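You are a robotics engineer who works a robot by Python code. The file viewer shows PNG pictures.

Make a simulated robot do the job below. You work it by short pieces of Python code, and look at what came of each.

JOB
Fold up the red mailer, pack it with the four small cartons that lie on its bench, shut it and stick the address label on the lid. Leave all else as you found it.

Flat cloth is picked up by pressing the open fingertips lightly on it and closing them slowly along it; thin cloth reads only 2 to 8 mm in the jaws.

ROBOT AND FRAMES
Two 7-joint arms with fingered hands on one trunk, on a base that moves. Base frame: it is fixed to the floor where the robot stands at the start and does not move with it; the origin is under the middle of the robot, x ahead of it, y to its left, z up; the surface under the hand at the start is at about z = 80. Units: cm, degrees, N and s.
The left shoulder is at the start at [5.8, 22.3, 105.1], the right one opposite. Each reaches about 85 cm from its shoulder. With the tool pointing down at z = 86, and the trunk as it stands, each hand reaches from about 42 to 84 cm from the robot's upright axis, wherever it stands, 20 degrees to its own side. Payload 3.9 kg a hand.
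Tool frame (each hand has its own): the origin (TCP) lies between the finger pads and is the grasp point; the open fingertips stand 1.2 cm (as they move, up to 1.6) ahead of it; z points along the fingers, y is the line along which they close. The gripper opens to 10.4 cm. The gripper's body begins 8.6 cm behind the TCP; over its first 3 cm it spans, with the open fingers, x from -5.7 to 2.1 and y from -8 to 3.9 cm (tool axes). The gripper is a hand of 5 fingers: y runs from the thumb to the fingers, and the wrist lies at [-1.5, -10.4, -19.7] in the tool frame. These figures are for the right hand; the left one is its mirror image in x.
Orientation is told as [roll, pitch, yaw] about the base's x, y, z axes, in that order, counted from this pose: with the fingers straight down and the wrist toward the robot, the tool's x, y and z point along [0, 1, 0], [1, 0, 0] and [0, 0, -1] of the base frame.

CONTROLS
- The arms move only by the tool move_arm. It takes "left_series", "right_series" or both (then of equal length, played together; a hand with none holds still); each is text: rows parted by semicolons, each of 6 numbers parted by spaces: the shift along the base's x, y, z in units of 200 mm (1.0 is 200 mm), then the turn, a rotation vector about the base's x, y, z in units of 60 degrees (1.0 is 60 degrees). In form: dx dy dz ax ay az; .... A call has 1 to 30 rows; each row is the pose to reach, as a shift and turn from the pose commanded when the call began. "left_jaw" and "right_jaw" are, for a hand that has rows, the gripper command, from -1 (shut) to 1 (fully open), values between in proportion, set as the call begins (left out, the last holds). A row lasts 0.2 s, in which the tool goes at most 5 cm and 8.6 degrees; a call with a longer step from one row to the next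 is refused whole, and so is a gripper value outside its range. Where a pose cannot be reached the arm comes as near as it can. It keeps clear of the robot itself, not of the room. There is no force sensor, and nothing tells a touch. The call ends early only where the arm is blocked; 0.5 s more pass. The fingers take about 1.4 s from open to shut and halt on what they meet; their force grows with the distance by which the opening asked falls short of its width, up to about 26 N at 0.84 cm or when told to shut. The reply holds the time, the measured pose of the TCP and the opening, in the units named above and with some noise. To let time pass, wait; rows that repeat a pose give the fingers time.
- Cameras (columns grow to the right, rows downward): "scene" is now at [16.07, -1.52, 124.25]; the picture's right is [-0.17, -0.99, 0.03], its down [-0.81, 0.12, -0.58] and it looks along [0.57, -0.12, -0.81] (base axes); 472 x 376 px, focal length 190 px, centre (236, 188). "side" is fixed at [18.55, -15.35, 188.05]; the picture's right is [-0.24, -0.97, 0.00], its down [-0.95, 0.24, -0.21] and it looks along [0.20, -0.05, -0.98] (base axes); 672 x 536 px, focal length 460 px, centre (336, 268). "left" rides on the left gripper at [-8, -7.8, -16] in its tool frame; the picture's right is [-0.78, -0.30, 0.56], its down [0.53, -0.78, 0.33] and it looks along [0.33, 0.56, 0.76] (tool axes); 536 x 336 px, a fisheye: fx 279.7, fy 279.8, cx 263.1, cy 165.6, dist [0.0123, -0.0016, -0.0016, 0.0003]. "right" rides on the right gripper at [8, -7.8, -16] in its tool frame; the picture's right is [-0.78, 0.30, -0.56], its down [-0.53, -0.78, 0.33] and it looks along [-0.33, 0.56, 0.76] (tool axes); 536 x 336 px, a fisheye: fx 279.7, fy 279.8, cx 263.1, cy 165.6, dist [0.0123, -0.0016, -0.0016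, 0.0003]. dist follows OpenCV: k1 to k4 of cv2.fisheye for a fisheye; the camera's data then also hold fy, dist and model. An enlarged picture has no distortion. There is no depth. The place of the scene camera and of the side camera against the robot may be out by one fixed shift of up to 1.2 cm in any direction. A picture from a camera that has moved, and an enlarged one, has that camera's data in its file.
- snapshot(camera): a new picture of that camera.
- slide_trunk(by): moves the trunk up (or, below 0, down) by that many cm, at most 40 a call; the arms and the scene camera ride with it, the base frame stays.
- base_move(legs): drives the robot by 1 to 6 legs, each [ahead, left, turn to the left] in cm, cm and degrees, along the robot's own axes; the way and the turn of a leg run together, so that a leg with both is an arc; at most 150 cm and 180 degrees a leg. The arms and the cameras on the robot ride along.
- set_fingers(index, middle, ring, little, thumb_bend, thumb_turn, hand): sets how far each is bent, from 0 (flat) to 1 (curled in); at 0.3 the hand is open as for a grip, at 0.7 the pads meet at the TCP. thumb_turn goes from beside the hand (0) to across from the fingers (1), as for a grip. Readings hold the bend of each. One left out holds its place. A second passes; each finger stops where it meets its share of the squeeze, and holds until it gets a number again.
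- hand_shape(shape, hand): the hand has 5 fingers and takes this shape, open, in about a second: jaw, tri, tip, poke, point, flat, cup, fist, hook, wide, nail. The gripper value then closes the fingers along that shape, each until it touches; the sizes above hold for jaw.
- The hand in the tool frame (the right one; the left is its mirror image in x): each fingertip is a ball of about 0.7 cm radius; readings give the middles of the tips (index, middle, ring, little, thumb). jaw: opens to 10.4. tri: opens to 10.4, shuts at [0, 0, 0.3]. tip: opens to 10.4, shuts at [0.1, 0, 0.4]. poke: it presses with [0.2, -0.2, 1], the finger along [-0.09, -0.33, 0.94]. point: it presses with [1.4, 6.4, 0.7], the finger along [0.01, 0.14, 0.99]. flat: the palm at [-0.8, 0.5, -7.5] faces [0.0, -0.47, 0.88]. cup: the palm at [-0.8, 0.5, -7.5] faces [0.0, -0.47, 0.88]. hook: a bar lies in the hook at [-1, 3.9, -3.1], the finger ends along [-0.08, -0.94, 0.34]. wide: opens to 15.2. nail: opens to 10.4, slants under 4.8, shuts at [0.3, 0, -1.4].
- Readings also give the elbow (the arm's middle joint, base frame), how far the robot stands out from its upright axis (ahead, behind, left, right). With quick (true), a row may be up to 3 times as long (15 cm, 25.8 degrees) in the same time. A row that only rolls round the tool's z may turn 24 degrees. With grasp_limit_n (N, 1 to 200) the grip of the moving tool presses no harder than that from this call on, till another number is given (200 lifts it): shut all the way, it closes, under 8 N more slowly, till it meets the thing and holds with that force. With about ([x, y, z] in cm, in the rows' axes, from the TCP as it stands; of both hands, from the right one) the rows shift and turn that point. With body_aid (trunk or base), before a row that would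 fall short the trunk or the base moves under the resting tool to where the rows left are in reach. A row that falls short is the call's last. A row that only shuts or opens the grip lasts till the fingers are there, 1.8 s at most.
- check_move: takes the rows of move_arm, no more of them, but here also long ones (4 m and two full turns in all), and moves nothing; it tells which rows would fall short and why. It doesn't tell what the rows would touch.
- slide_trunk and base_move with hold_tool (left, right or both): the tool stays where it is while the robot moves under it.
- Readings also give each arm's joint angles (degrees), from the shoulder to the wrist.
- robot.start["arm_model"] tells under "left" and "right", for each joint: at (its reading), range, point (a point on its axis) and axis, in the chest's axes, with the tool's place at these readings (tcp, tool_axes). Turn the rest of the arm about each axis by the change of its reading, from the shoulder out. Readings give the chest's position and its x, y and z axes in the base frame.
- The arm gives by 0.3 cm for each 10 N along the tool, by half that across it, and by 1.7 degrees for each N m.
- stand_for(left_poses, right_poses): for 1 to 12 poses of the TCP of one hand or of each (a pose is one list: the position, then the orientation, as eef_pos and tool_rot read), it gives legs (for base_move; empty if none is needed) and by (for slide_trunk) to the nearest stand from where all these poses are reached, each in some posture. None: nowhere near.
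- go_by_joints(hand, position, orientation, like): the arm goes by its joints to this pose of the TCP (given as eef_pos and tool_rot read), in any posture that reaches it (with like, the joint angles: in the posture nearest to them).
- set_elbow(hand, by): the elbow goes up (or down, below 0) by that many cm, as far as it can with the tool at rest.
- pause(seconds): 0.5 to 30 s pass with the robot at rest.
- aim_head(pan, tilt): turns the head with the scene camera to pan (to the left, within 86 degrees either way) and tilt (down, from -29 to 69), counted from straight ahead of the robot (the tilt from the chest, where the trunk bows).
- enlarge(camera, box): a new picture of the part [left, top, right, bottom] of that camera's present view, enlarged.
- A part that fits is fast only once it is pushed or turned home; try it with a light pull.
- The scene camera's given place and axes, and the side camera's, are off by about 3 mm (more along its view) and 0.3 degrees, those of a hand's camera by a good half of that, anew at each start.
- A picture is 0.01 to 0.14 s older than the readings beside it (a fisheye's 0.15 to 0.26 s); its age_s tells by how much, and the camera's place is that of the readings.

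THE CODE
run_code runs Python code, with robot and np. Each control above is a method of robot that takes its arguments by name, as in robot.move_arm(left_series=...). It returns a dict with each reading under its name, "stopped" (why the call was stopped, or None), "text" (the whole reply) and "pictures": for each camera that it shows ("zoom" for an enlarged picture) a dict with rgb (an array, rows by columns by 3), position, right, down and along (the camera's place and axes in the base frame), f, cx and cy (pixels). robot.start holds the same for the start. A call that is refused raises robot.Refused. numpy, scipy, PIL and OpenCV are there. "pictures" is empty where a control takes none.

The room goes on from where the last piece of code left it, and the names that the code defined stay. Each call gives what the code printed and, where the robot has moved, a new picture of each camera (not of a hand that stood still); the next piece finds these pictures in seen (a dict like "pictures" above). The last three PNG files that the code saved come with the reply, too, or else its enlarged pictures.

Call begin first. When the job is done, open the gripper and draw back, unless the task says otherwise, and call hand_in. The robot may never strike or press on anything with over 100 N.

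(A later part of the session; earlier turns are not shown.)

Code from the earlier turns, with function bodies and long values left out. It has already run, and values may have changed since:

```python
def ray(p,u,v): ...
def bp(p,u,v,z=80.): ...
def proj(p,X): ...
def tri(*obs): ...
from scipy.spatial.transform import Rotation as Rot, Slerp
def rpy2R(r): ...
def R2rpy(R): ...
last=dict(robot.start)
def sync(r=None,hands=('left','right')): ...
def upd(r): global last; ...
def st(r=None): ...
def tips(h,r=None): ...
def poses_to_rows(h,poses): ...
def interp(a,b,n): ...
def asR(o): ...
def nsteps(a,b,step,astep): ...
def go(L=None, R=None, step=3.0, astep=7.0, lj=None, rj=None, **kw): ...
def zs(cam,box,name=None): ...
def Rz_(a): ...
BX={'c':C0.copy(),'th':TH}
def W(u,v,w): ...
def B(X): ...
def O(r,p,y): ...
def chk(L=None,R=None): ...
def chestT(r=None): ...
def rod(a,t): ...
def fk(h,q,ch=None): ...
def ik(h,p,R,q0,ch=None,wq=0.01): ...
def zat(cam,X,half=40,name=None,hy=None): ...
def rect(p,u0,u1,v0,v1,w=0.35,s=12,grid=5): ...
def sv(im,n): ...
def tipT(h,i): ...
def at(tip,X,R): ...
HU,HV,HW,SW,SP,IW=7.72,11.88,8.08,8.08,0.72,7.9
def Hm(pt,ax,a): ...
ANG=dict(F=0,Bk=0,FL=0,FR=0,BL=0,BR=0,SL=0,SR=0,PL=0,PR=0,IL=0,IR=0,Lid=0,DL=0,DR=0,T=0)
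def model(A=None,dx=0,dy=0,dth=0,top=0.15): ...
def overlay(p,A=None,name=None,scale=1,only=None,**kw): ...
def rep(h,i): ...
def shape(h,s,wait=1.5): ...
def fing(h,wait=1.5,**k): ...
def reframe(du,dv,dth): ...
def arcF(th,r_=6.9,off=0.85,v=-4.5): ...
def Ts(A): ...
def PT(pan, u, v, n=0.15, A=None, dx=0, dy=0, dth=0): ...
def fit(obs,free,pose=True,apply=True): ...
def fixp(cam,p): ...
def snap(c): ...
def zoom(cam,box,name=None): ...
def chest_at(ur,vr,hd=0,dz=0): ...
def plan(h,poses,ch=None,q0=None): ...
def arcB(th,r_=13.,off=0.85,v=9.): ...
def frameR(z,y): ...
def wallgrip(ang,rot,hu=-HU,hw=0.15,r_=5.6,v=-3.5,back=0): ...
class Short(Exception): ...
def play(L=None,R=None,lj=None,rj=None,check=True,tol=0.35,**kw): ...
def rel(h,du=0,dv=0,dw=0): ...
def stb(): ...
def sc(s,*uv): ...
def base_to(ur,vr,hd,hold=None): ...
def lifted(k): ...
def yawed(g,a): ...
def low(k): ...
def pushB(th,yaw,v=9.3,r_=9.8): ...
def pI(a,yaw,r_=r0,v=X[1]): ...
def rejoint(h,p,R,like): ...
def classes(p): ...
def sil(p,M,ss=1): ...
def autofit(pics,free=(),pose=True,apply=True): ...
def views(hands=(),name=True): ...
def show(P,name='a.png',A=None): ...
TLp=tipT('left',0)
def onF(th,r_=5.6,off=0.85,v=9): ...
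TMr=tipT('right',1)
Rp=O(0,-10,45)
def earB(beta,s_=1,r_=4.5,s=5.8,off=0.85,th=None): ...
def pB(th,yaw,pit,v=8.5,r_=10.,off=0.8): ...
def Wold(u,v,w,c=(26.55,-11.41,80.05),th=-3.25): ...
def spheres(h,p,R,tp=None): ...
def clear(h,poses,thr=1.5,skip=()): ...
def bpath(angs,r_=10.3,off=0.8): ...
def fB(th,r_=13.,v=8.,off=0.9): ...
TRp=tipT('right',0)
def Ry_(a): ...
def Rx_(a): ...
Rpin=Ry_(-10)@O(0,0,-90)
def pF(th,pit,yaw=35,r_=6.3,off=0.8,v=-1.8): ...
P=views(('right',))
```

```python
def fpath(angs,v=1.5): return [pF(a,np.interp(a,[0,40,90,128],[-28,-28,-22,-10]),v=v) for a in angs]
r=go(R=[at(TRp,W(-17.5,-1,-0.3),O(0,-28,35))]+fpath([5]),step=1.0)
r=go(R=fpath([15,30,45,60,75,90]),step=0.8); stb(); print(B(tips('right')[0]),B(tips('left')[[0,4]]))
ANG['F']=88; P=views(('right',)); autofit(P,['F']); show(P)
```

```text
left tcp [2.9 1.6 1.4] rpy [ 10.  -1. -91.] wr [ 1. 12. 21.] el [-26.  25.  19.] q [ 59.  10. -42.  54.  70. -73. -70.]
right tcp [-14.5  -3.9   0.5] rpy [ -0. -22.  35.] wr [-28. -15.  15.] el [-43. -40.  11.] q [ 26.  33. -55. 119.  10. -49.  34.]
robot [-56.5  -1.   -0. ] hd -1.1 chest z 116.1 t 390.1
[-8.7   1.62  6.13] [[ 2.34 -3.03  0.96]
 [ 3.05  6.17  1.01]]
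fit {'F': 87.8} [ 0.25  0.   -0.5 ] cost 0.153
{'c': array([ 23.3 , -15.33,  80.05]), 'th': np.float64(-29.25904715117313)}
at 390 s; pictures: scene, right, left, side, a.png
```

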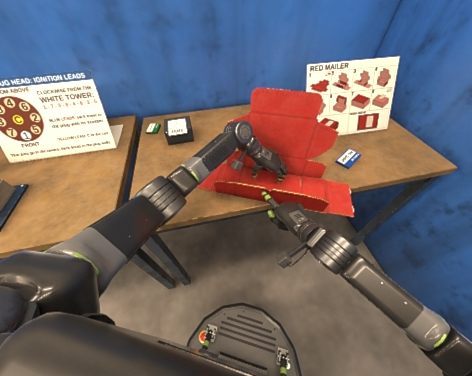

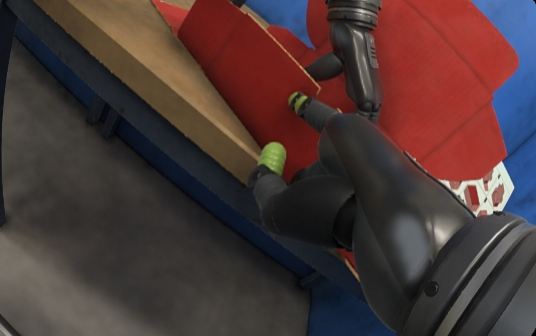

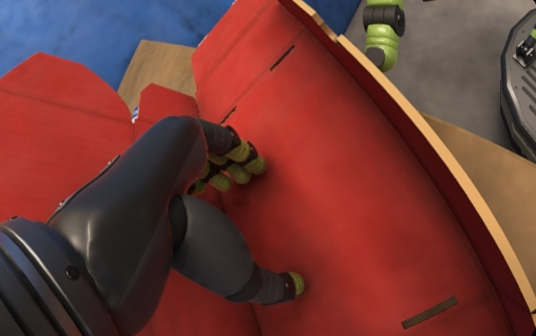

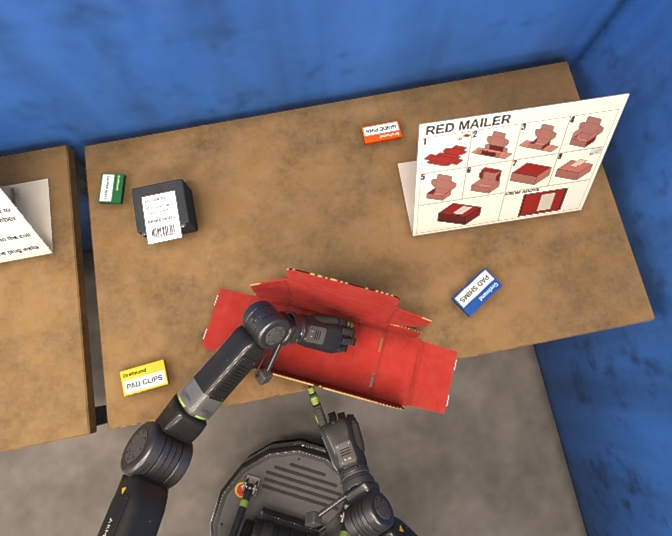

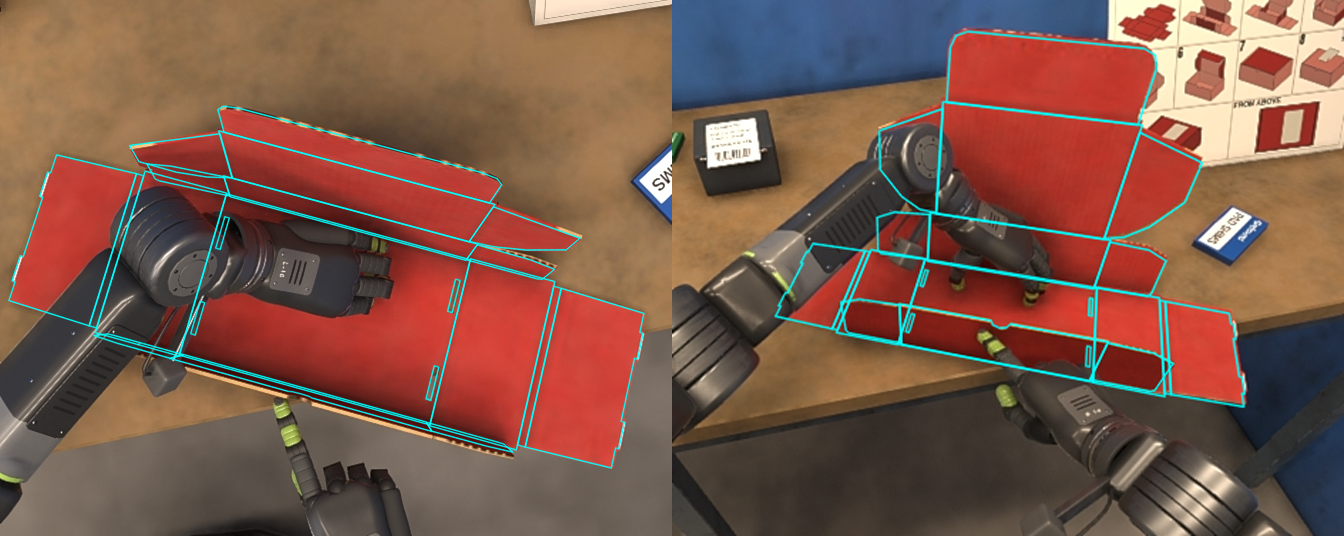

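```python
r=go(R=fpath([100,110,120,129]),step=0.5); X=B(tips('right')[0]); print(X,np.degrees(np.arctan2(X[2]-0.15,-(X[0]+HU)))+7)
z=zat('side',W(-5,0,4),70); overlay(z,dict(F=126),'b.png')
r=go(R=fpath([120,100,80,70]),step=1.5)
ANG['F']=87; z=zat('side',W(-5,0,4),70); overlay(z,{},'c.png')
def top_edge(p,pts,r_=8.08):
    # angle of the front wall from pixels on its top edge
    out=[]
    for uv in pts:
        o,d=ray(p,*uv); o=B(o); d=d@Rz_(BX['th']); ts=np.linspace(0,200,40001); Q=o+ts[:,None]*d; Q=Q[Q[:,2]>0]
        i=np.argmin(np.abs(np.hypot(Q[:,0]+HU,Q[:,2]-0.15)-r_)+(Q[:,2]<3)*9); out.append(round(np.degrees(np.arctan2(Q[i,2]-.15,-(Q[i,0]+HU))),1))
    return out
```

```text
[-4.9   2.25  5.97] 122.82082172689215
at 394 s; pictures: scene, right, side, b.png, c.png
```

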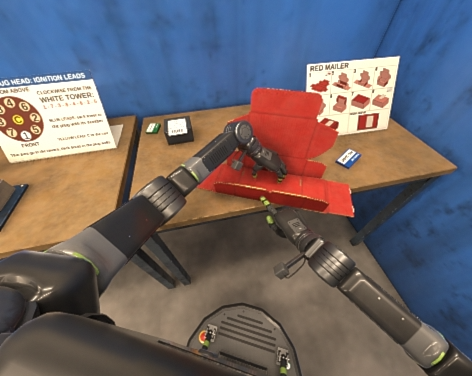

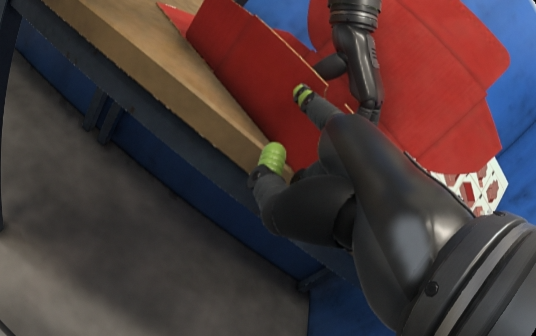

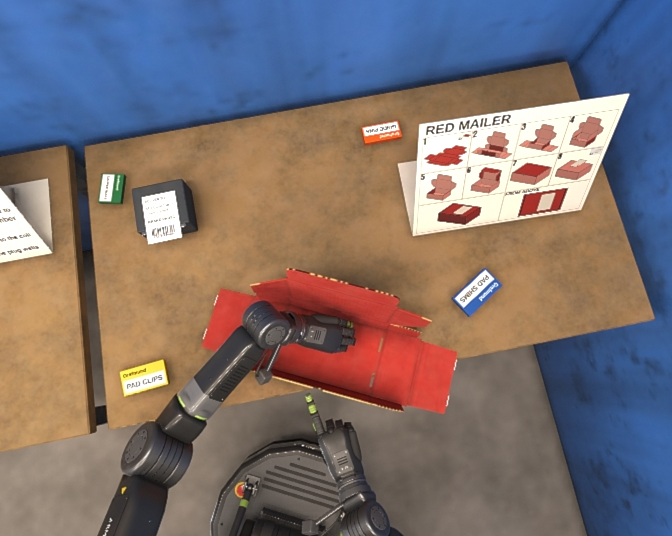

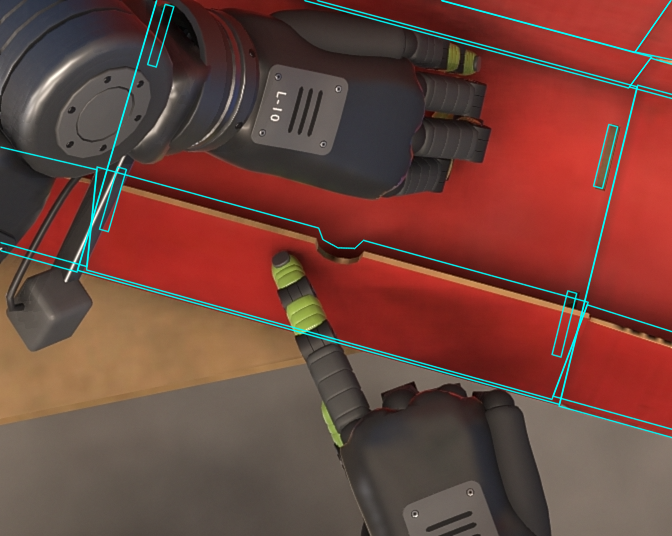

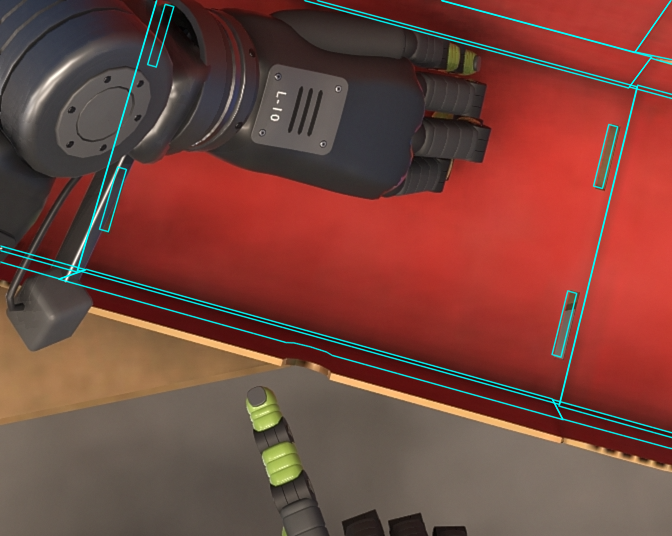

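```python
print(top_edge(z,[(200,336),(450,409)]))
r=go(R=fpath([80,100,120,129,137]),step=0.7); X=B(tips('right')[0]); print(X)
r=go(R=fpath([120,100,80,70]),step=1.5)
ANG['F']=87; z=zat('side',W(-5,0,4),70); overlay(z,{},'c.png'); overlay(snap('left'),{},'b.png',1.3);
```

```text
[np.float64(82.9), np.float64(82.0)]
[-3.53  2.04  6.13]
at 399 s; pictures: scene, side, c.png, b.png
```

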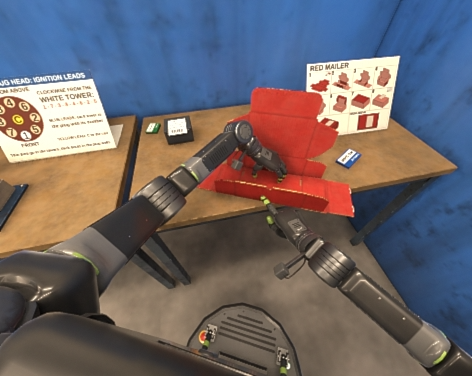

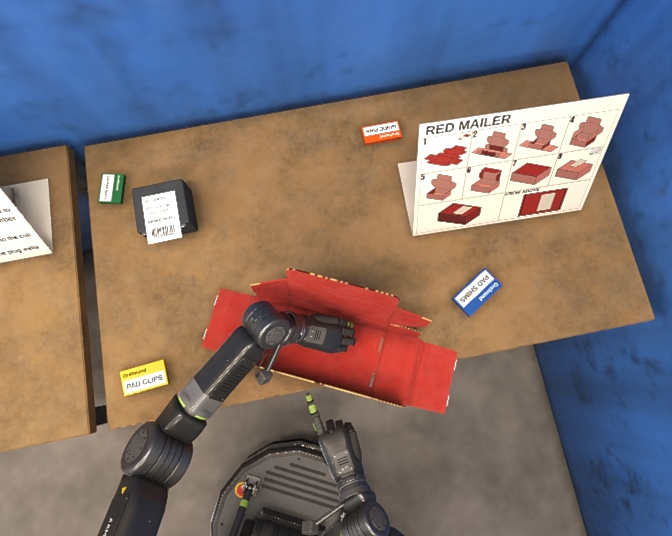

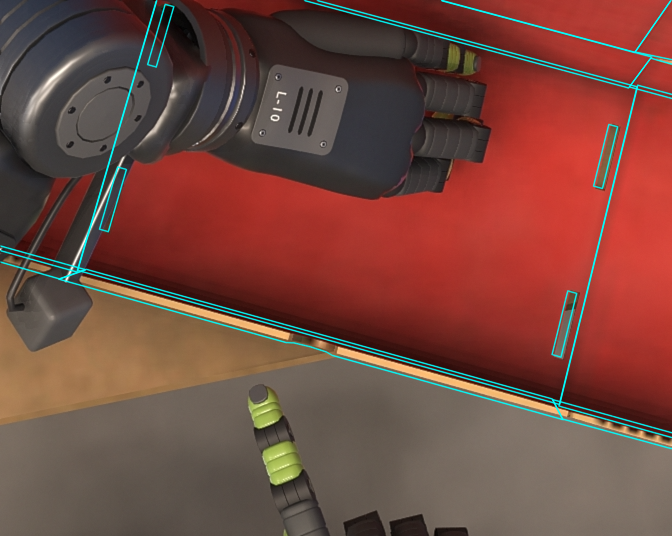

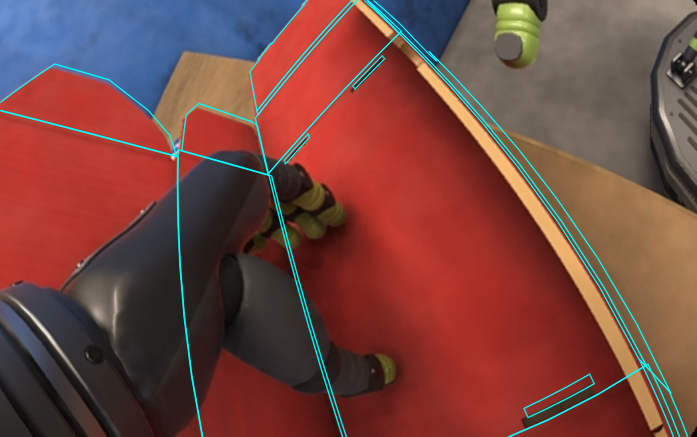

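```python
ANG['F']=90.5
def earP(wall,side,beta,hgt=4.5,s=5.8,off=0.8):
    # fingertip centre on the outer face of an ear (off>0 outside)
    b=np.radians(beta); n=s*np.sin(b)-off*np.cos(b); v=side*(11.5+s*np.cos(b)+off*np.sin(b))
    t=np.radians(ANG['F'] if wall=='F' else ANG['Bk']); sg=-1 if wall=='F' else 1
    return W(sg*(HU+hgt*np.cos(t)-n*np.sin(t)),v,0.15+hgt*np.sin(t)+n*np.cos(t))
def eF(b,off=0.8): return at(TRp,earP('F',-1,b,off=off),O(0,np.interp(b,[0,60],[-15,-5]),np.interp(b,[0,60,125],[35,65,95])))
r=go(R=[eF(0,off=3)],step=2.5)
r=go(R=[eF(b) for b in (0,15,30,45,60,75,90)],step=0.7,astep=4); print(B(tips('right')[0]),B(earP('F',-1,90)))
z=zat('side',W(-3,-12,4),60); overlay(z,dict(FR=90),'a.png')
r=go(R=[eF(b) for b in (100,112,126)],step=0.5,astep=4); print(B(tips('right')[0]),B(earP('F',-1,126)))
z=zat('side',W(-3,-12,4),60); overlay(z,dict(FR=126),'b.png')
r=go(R=[eF(b) for b in (110,90,70)]+[eF(70,off=4)],step=1.5,astep=6)
z=zat('side',W(-3,-12,4),60); overlay(z,dict(FR=86),'c.png');
```

```text
[ -1.59 -11.6    5.7 ] [ -1.88 -12.3    4.6 ]
[-1.82 -8.53  5.2 ] [-2.52 -8.74  4.6 ]
right off by [ 0.05  0.34 -0.21] 0.3
at 414 s; pictures: scene, right, side, a.png, b.png, c.png
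```

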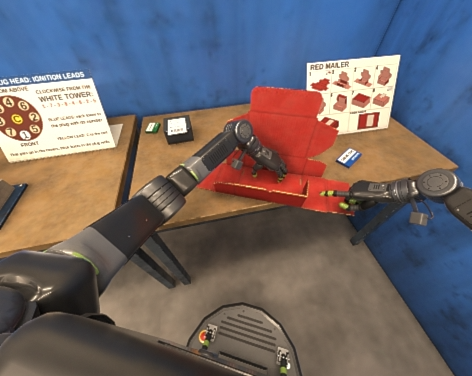

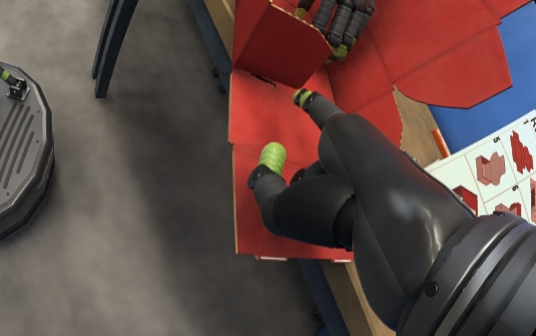

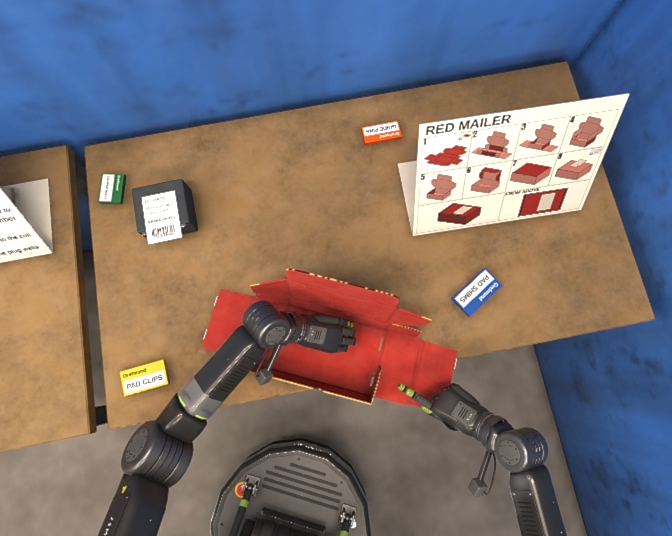

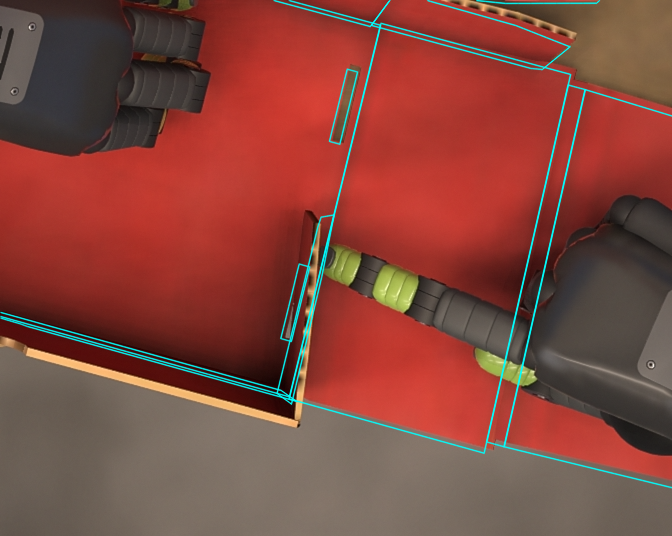

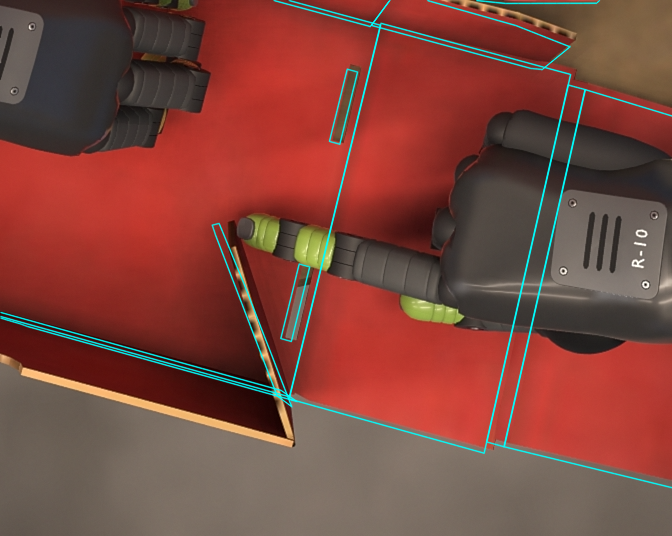

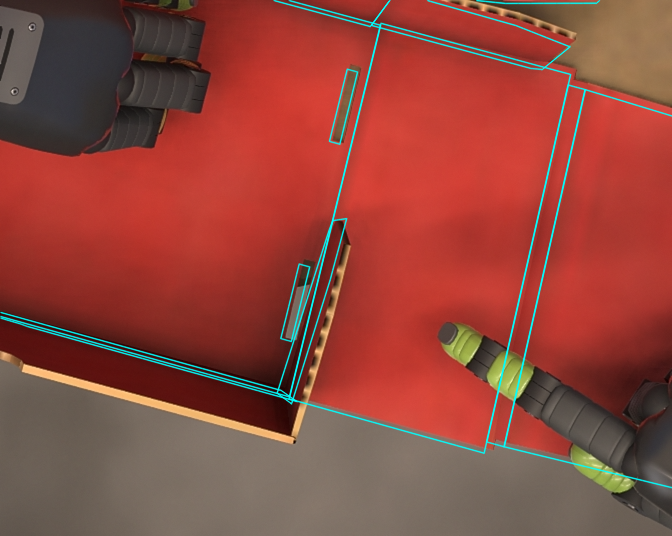

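```python
print(last['right_fingertips'][0],last['right_bend'])
ANG['F']=78; ANG['FR']=87
r=go(R=at(TRp,W(-2,-24,9),O(0,-8,80)),L=rel('left',0,0,2.5))
base_to(-46,-5,6,'left')
fing('right',1.0,index=0.03); TRp=tipT('right',0)
def eB(b,off=0.8): return at(TRp,earP('B',-1,b,off=off),O(0,-8,np.interp(b,[0,60,125],[97,97,85])))
pa=[at(TRp,W(9.5,-22,5.5),O(0,-8,97)),eB(0,off=1.8)]+[eB(b) for b in (0,45,90,126)]
plan('right',pa); clear('right',pa,3)
```

```text
[1.04, 9.56, -2.29] [0.0, 1.0, 1.0, 1.0, 0.98, 0.87]
[]
left tcp [2.5 1.7 3.1] rpy [ 10.   0. -91.] wr [ 1. 12. 23.] el [-24.  28.  15.] q [ 49.  18. -44.  85.  68. -78. -56.]
right tcp [ 11.3 -30.    5.3] rpy [ 0. -8. 87.] wr [ 12. -43.  23.] el [-18. -47.  26.] q [ 66.  46. -61.  55. 114. -78. -82.]
robot [-46.5  -4.9  -0. ] hd 5.7 chest z 116.3 t 419.6
right [0.02, 1.0, 1.0, 1.0, 0.98, 0.87] [[1.11, 9.28, -2.01], [-0.98, -0.69, -5.64], [-2.51, -1.0, -6.36], [-3.7, -0.97, -6.72], [1.78, 3.01, -2.73]]
tcp [ 12. -31.   2.] err 0.0 [ 68.  37. -62.  37. 114. -87. -99.] wr [ 15. -44.  20.] el [-15. -43.  25.] cam [  5. -42.  17.]
tcp [ 12. -26.   1.] err 0.0 [ 67.  34. -63.  40. 113. -83. -95.] wr [ 15. -39.  19.] el [-15. -41.  25.] cam [  5. -37.  16.]
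tcp [ 11. -26.   1.] err 0.0 [ 66.  37. -63.  45. 113. -82. -93.] wr [ 14. -39.  19.] el [-15. -43.  24.] cam [  4. -37.  16.]
tcp [  7. -25.   2.] err 0.0 [ 61.  45. -63.  65. 114. -76. -84.] wr [ 10. -38.  20.] el [-19. -47.  24.] cam [  0. -36.  16.]
tcp [  4. -21.   2.] err 0.0 [ 57.  50. -63.  81. 111. -65. -71.] wr [  6. -34.  20.] el [-21. -49.  24.] cam [ -4. -31.  17.]
tcp [  3. -18.   2.] err 0.0 [ 57.  49. -65.  87. 105. -56. -59.] wr [  4. -31.  20.] el [-21. -49.  23.] cam [ -5. -27.  17.]
right clearance issues: {}
at 422 s; pictures: scene, right, left, side
```

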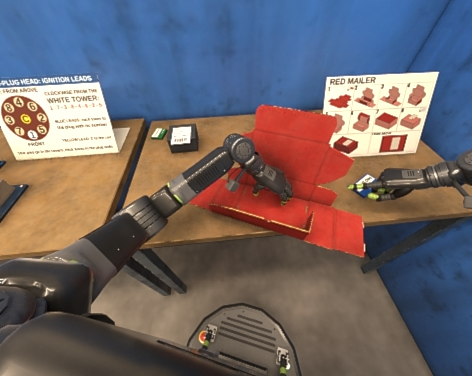

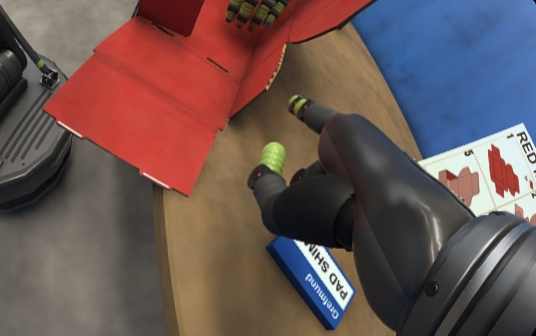

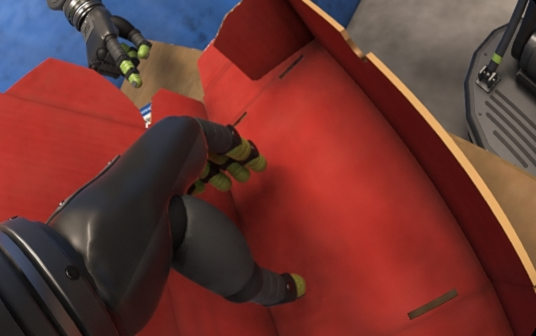

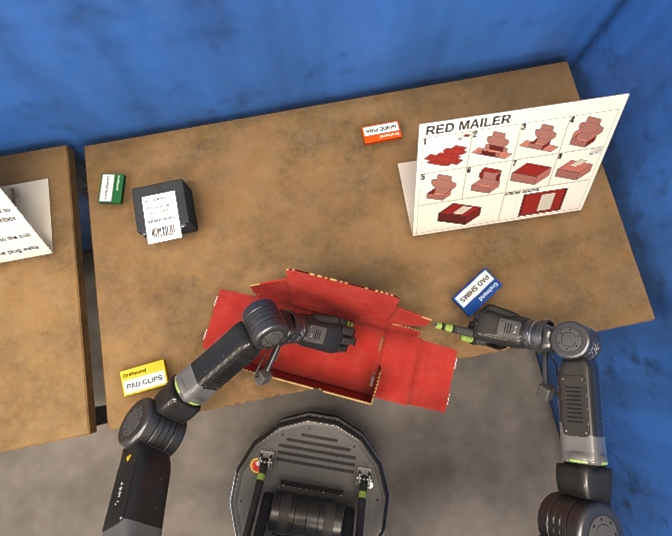

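```python
r=go(L=(W(1.0,2,2.2),Rpin),step=1); r=go(L=(W(1.0,2,0.85),Rpin),step=0.4,tol=2)
def eB(b,off=0.8): return at(TRp,earP('B',-1,b,off=off,hgt=np.interp(b,[0,126],[4.2,3.0])),O(0,-2,np.interp(b,[0,60,125],[97,97,88])))
r=go(R=[at(TRp,W(10.3,-21,4.8),O(0,-2,97)),eB(0,off=2.0)],step=1.5)
r=go(R=[eB(b) for b in (0,15,30,45,60,75,90)],step=0.7,astep=4); print(B(tips('right')[0]),B(earP('B',-1,90)))
z=zat('side',W(3,-12,4),60); overlay(z,dict(BR=90),'a.png')
r=go(R=[eB(b) for b in (100,112,128)],step=0.5,astep=4); print(B(tips('right')[0]),B(earP('B',-1,128)))
z=zat('side',W(3,-12,4),60); overlay(z,dict(BR=126),'b.png')
r=go(R=[eB(b) for b in (110,90,70)]+[eB(70,off=4)],step=1.5,astep=6)
z=zat('side',W(3,-12,4),60); overlay(z,dict(BR=86),'c.png');
```

```text
[  2.85 -12.46   4.37] [  2.38 -12.3    5.19]
right off by [ 0.11 -0.5   0.45] 0.8
[  2.81 -11.18   2.49] [ 3.11 -8.56  5.11]
at 435 s; pictures: scene, right, left, side, a.png, b.png, c.png
```

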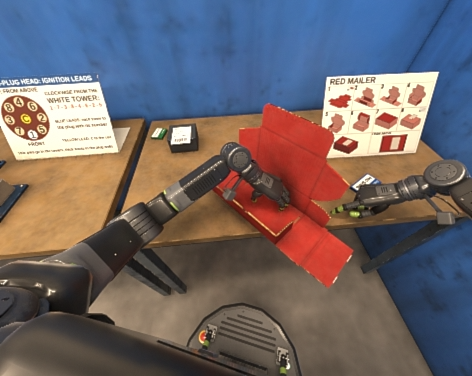

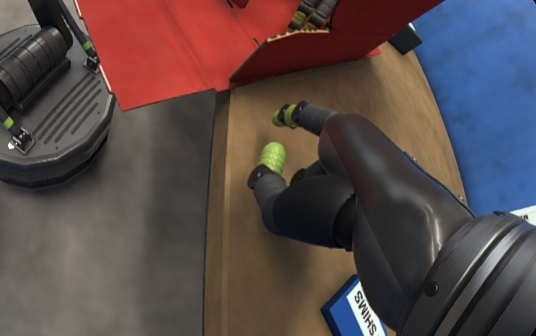

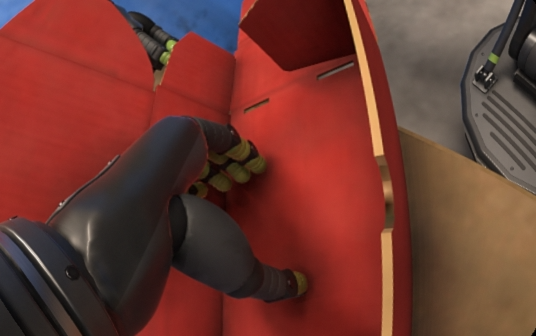

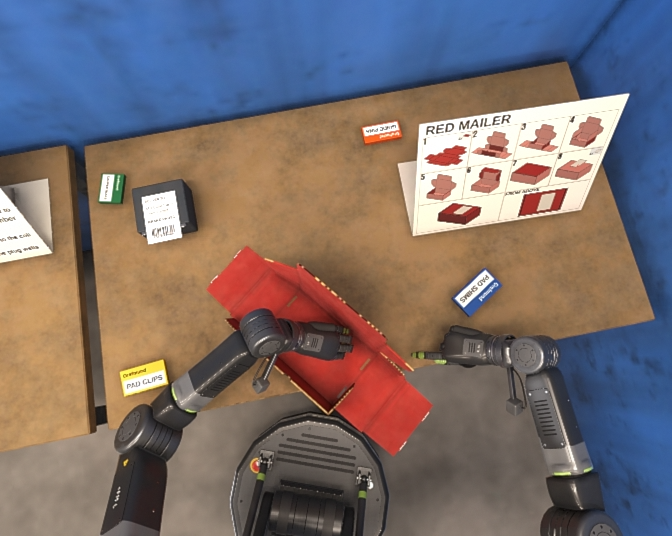

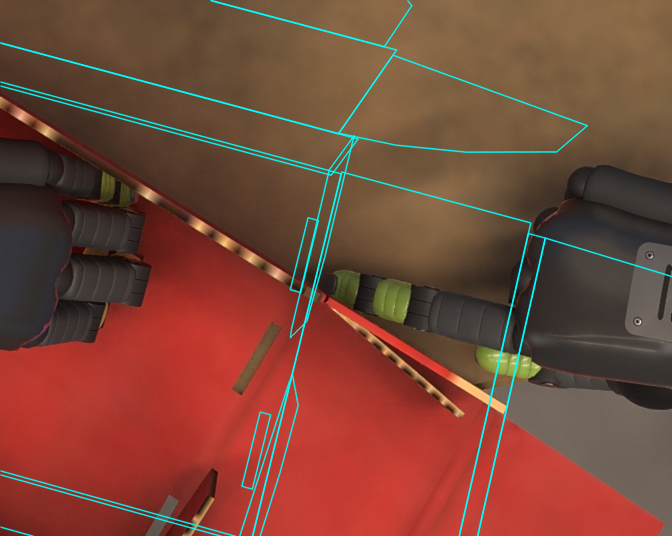

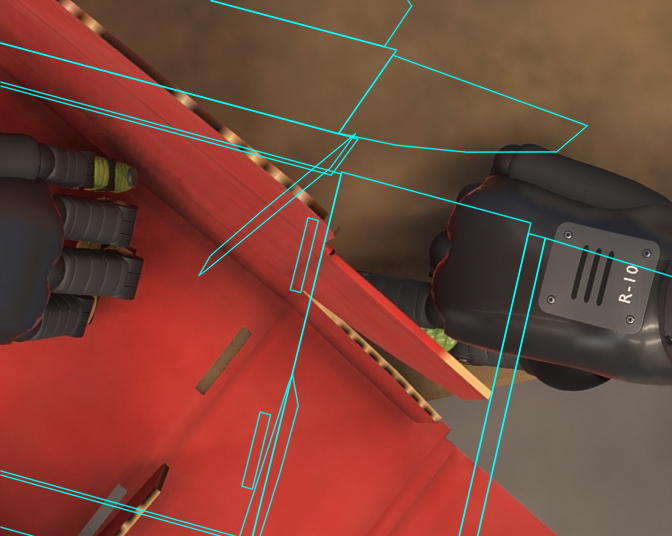

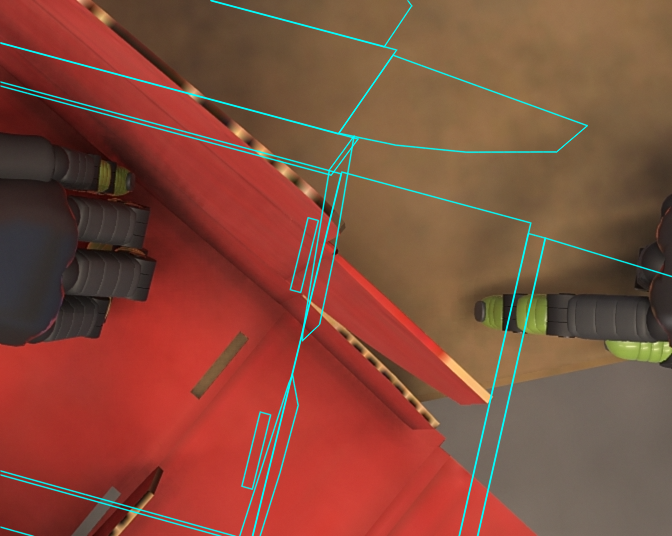

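```python
reframe(-0.8,0.3,-25); ANG['BR']=8
P=views(('left','right')); autofit(P,['F','Bk','BR']); show(P,'a.png'); stb()
z=zat('right',W(7.7,-16,1),45,'b.png'); z2=zat('left',W(7.7,-14,1),45,'c.png')
```

```text
{'c': array([ 22.75, -14.68,  80.05]), 'th': np.float64(-54.259047151173135)}
fit {'F': 73.8, 'Bk': 89.5, 'BR': 5.0} [-0.15  2.85 -0.2 ] cost 0.224
{'c': array([ 24.97, -12.89,  80.05]), 'th': np.float64(-54.45904715117314)}
left tcp [ 1.  -0.6  1.3] rpy [ 10.  -0. -65.] wr [-5.  8. 21.] el [-34.  13.  14.] q [ 46.  20. -45.  88.  67. -77. -56.]
right tcp [ 17.6 -24.    1.7] rpy [ -0.  -2. 121.] wr [ 24. -33.  21.] el [  4. -55.  25.] q [ 61.  49. -64.  72. 108. -73. -78.]
robot [-39.  -27.1  -0. ] hd 30.8 chest z 116.13 t 435.4
at 435 s; pictures: a.png, b.png, c.png
```

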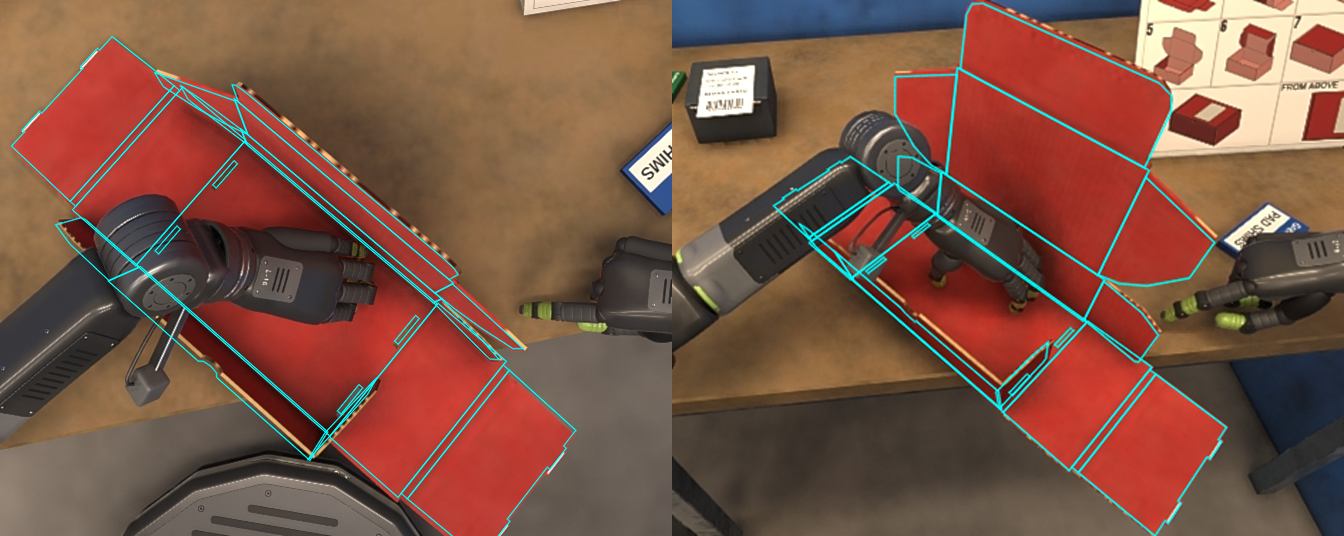

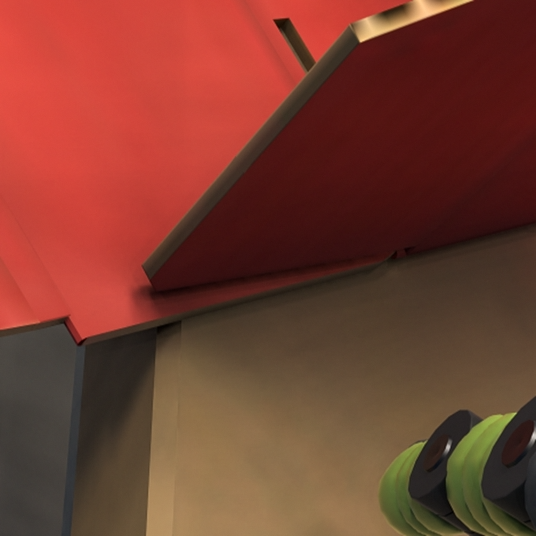

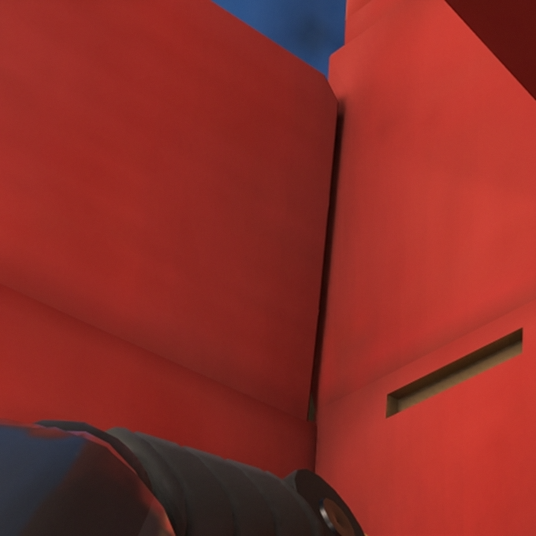

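```python
r=go(L=rel('left',0,0,2.5),step=0.8)
Rpin=Ry_(-8)@O(0,0,-82)
r=go(L=(W(1.0,1.0,2.6),Rpin),step=1.5); r=go(L=(W(1.0,1.0,0.45),Rpin),step=0.4,tol=2); print(B(last['left_eef_pos']),B(tips('left')))
fing('right',1.0,index=0.08); TRp=tipT('right',0)
P=views(('right',)); autofit(P,['F','Bk'])
def earP(wall,side,beta,hgt=4.5,s=5.8,off=0.8):
    b=np.radians(beta); n=s*np.sin(b)-off*np.cos(b); v=side*(11.5+s*np.cos(b)+off*np.sin(b))
    t=np.radians(ANG['F'] if wall=='F' else ANG['Bk']); sg=-1 if wall=='F' else 1
    return W(sg*(HU+hgt*np.cos(t)-n*np.sin(t)),v,0.15+hgt*np.sin(t)+n*np.cos(t))
def eB(b,off=0.8): return at(TRp,earP('B',-1,b,off=off,s=6.0,hgt=np.interp(b,[0,126],[3.6,3.2])),O(0,-2,np.interp(b,[0,60,125],[118,108,92])))
r=go(R=[eB(5,off=2.5)],step=1.5)
r=go(R=[eB(b) for b in (5,15,30)],step=0.5,astep=4); print(B(tips('right')[0]),B(earP('B',-1,30,hgt=3.5,s=6)))
z=zat('side',W(3,-12,4),60); overlay(z,dict(BR=30),'a.png');
```

```text
[0.92 0.93 1.41] [[ 1.02 -3.81  0.99]
 [ 2.69 -3.55  1.27]
 [ 4.23 -3.41  1.84]
 [ 5.45 -2.98  3.29]
 [ 0.37  5.76  1.05]]
right [0.07, 1.0, 1.0, 1.0, 0.98, 0.87] [[1.08, 8.79, -1.47], [-0.98, -0.69, -5.64], [-2.51, -1.0, -6.36], [-3.7, -0.97, -6.72], [1.78, 3.01, -2.73]]
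fit {'F': 81.3, 'Bk': 89.0} [-0.1  0.   0.1] cost 0.157
{'c': array([ 24.92, -12.81,  80.05]), 'th': np.float64(-54.35904715117314)}
right off by [ 0.29 -0.27  0.13] 0.9
[  5.92 -17.02   4.2 ] [  5.47 -17.1    3.69]
at 446 s; pictures: scene, right, left, side, a.png
```

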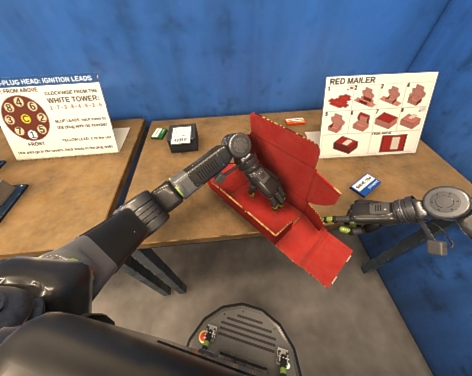

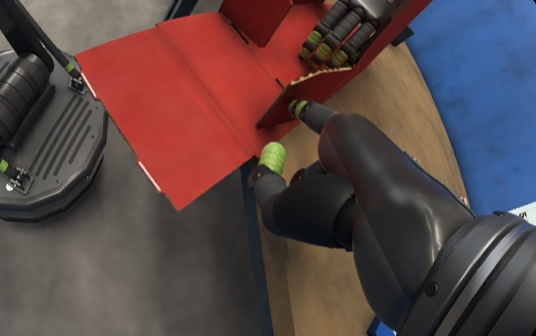

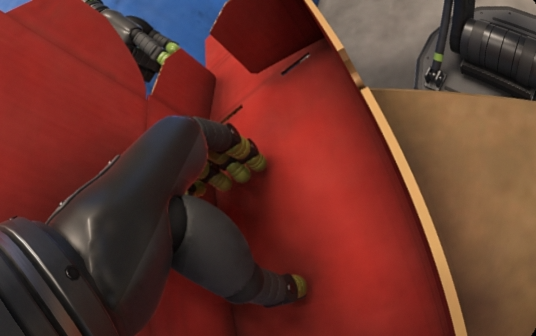

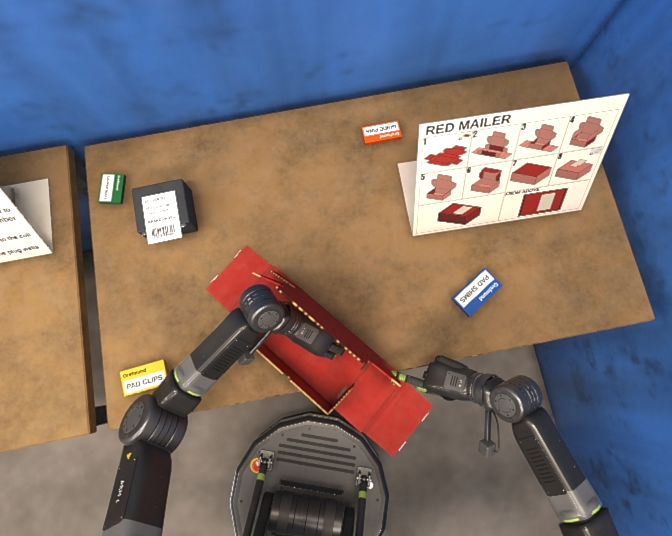

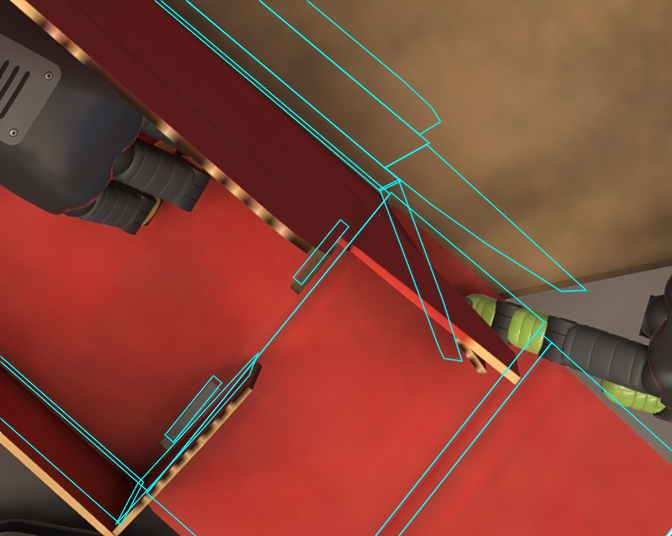

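```python
r=go(R=[eB(15),eB(0,off=2.5)],step=1.0)
stb()
Rpin2=Ry_(2)@O(0,0,-85)
r=go(L=rel('left',0,0,2.0),step=0.8)
r=go(L=(W(1.7,1.0,2.4),Rpin2),step=0.5,astep=1.5); stb()
P=views(('right',)); ANG['Bk']=88; ANG['BR']=10; autofit(P,['F','Bk','BR']); show(P)
```

```text
left tcp [1.1 1.  1.5] rpy [  8.  -1. -82.] wr [-2. 11. 21.] el [-32.  13.  16.] q [ 51.  17. -45.  76.  78. -86. -76.]
right tcp [ 15.3 -24.7   1.9] rpy [  0.  -2. 118.] wr [ 22. -34.  21.] el [  3. -58.  25.] q [ 59.  53. -64.  81. 108. -69. -72.]
robot [-38.9 -27.   -0. ] hd 30.7 chest z 116.14 t 448.1
left tcp [1.6 1.1 2.6] rpy [ -2.   0. -85.] wr [ 3. 12. 22.] el [-28.  12.  19.] q [ 58.  12. -48.  63.  81. -94. -77.]
right tcp [ 15.4 -24.7   1.9] rpy [  0.  -2. 118.] wr [ 22. -34.  21.] el [  3. -57.  25.] q [ 59.  53. -64.  81. 108. -69. -72.]
robot [-38.9 -27.   -0. ] hd 30.7 chest z 116.21 t 451.1
fit {'F': 81.3, 'Bk': 88.5, 'BR': 5.3} [-0.05  0.   -0.4 ] cost 0.164
{'c': array([ 24.89, -12.77,  80.05]), 'th': np.float64(-54.759047151173135)}
at 451 s; pictures: scene, right, left, side, a.png
```

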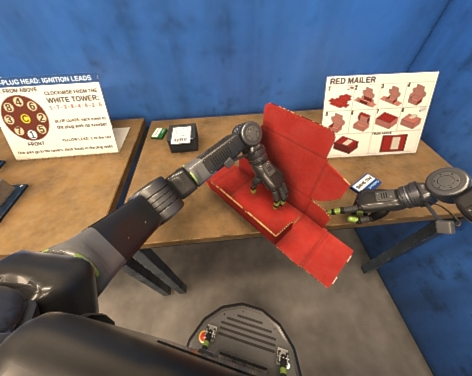

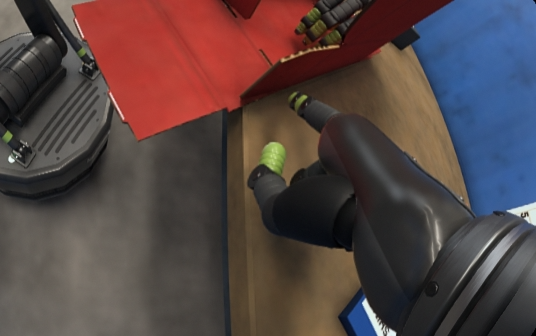

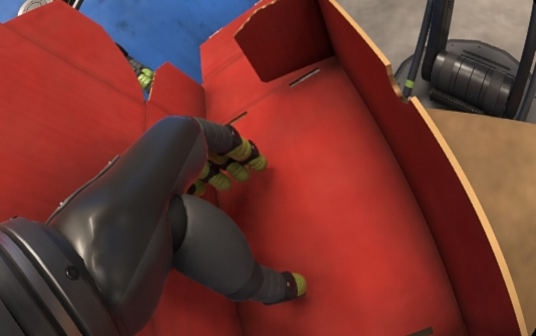

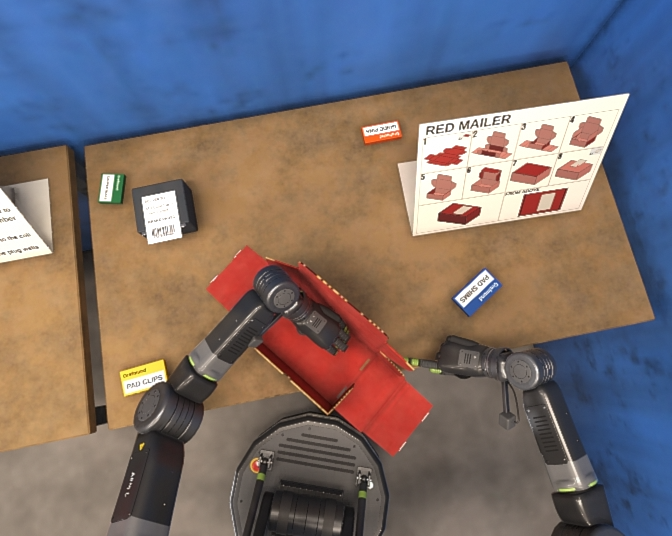

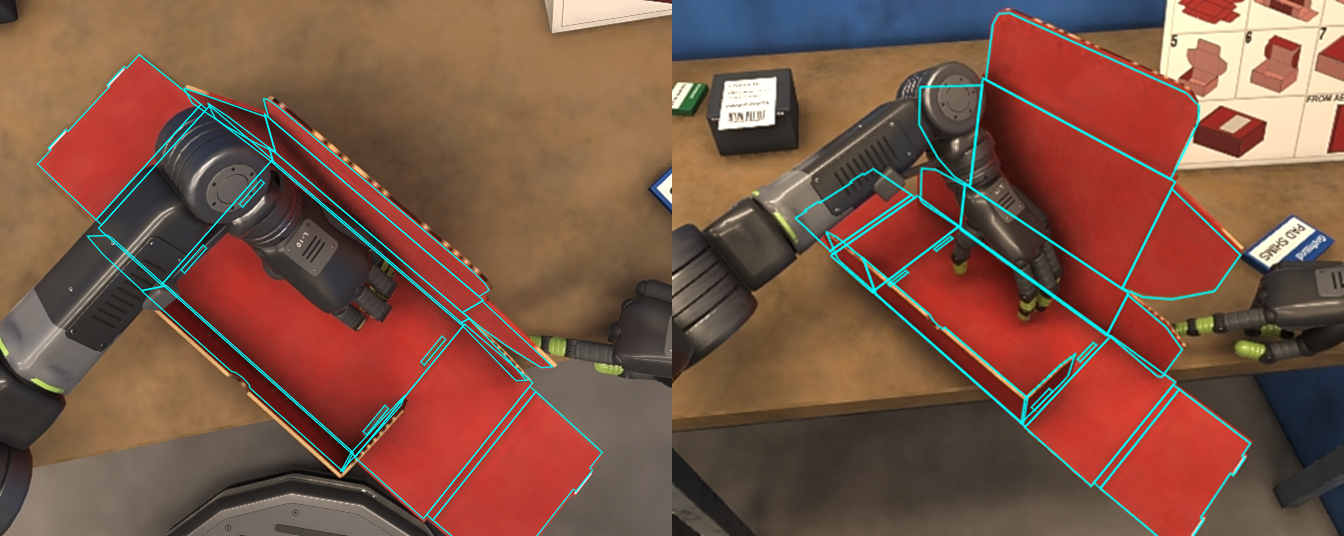

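```python
Rpin2=Ry_(5)@O(0,-1.5,-86)
r=go(L=(W(1.7,1.0,1.9),Rpin2),step=0.5,astep=1.5); r=go(L=(W(1.7,1.0,0.5),Rpin2),step=0.4,tol=2); print(B(last['left_eef_pos']),B(tips('left')))
ANG['Bk']=86
def eB(b,off=0.8): return at(TRp,earP('B',-1,b,off=off,s=6.0,hgt=np.interp(b,[0,40,126],[2.2,2.8,2.8])),O(0,6,np.interp(b,[0,60,125],[118,108,92])))
r=go(R=[eB(5,off=2.5)],step=1.5)
r=go(R=[eB(b) for b in (5,15,30,45)],step=0.5,astep=4); print(B(tips('right')[0]),B(earP('B',-1,45,hgt=2.8,s=6)))
z=zat('side',W(3,-12,4),60); overlay(z,dict(BR=45),'a.png');
```

```text
[1.64 0.89 1.44] [[ 1.37 -3.83  1.19]
 [ 2.94 -3.72  1.17]
 [ 4.66 -3.67  1.32]
 [ 6.42 -3.49  2.62]
 [ 1.14  5.73  1.04]]
[  3.86 -15.7    3.8 ] [  4.25 -16.31   3.2 ]
at 458 s; pictures: scene, right, left, side, a.png
```

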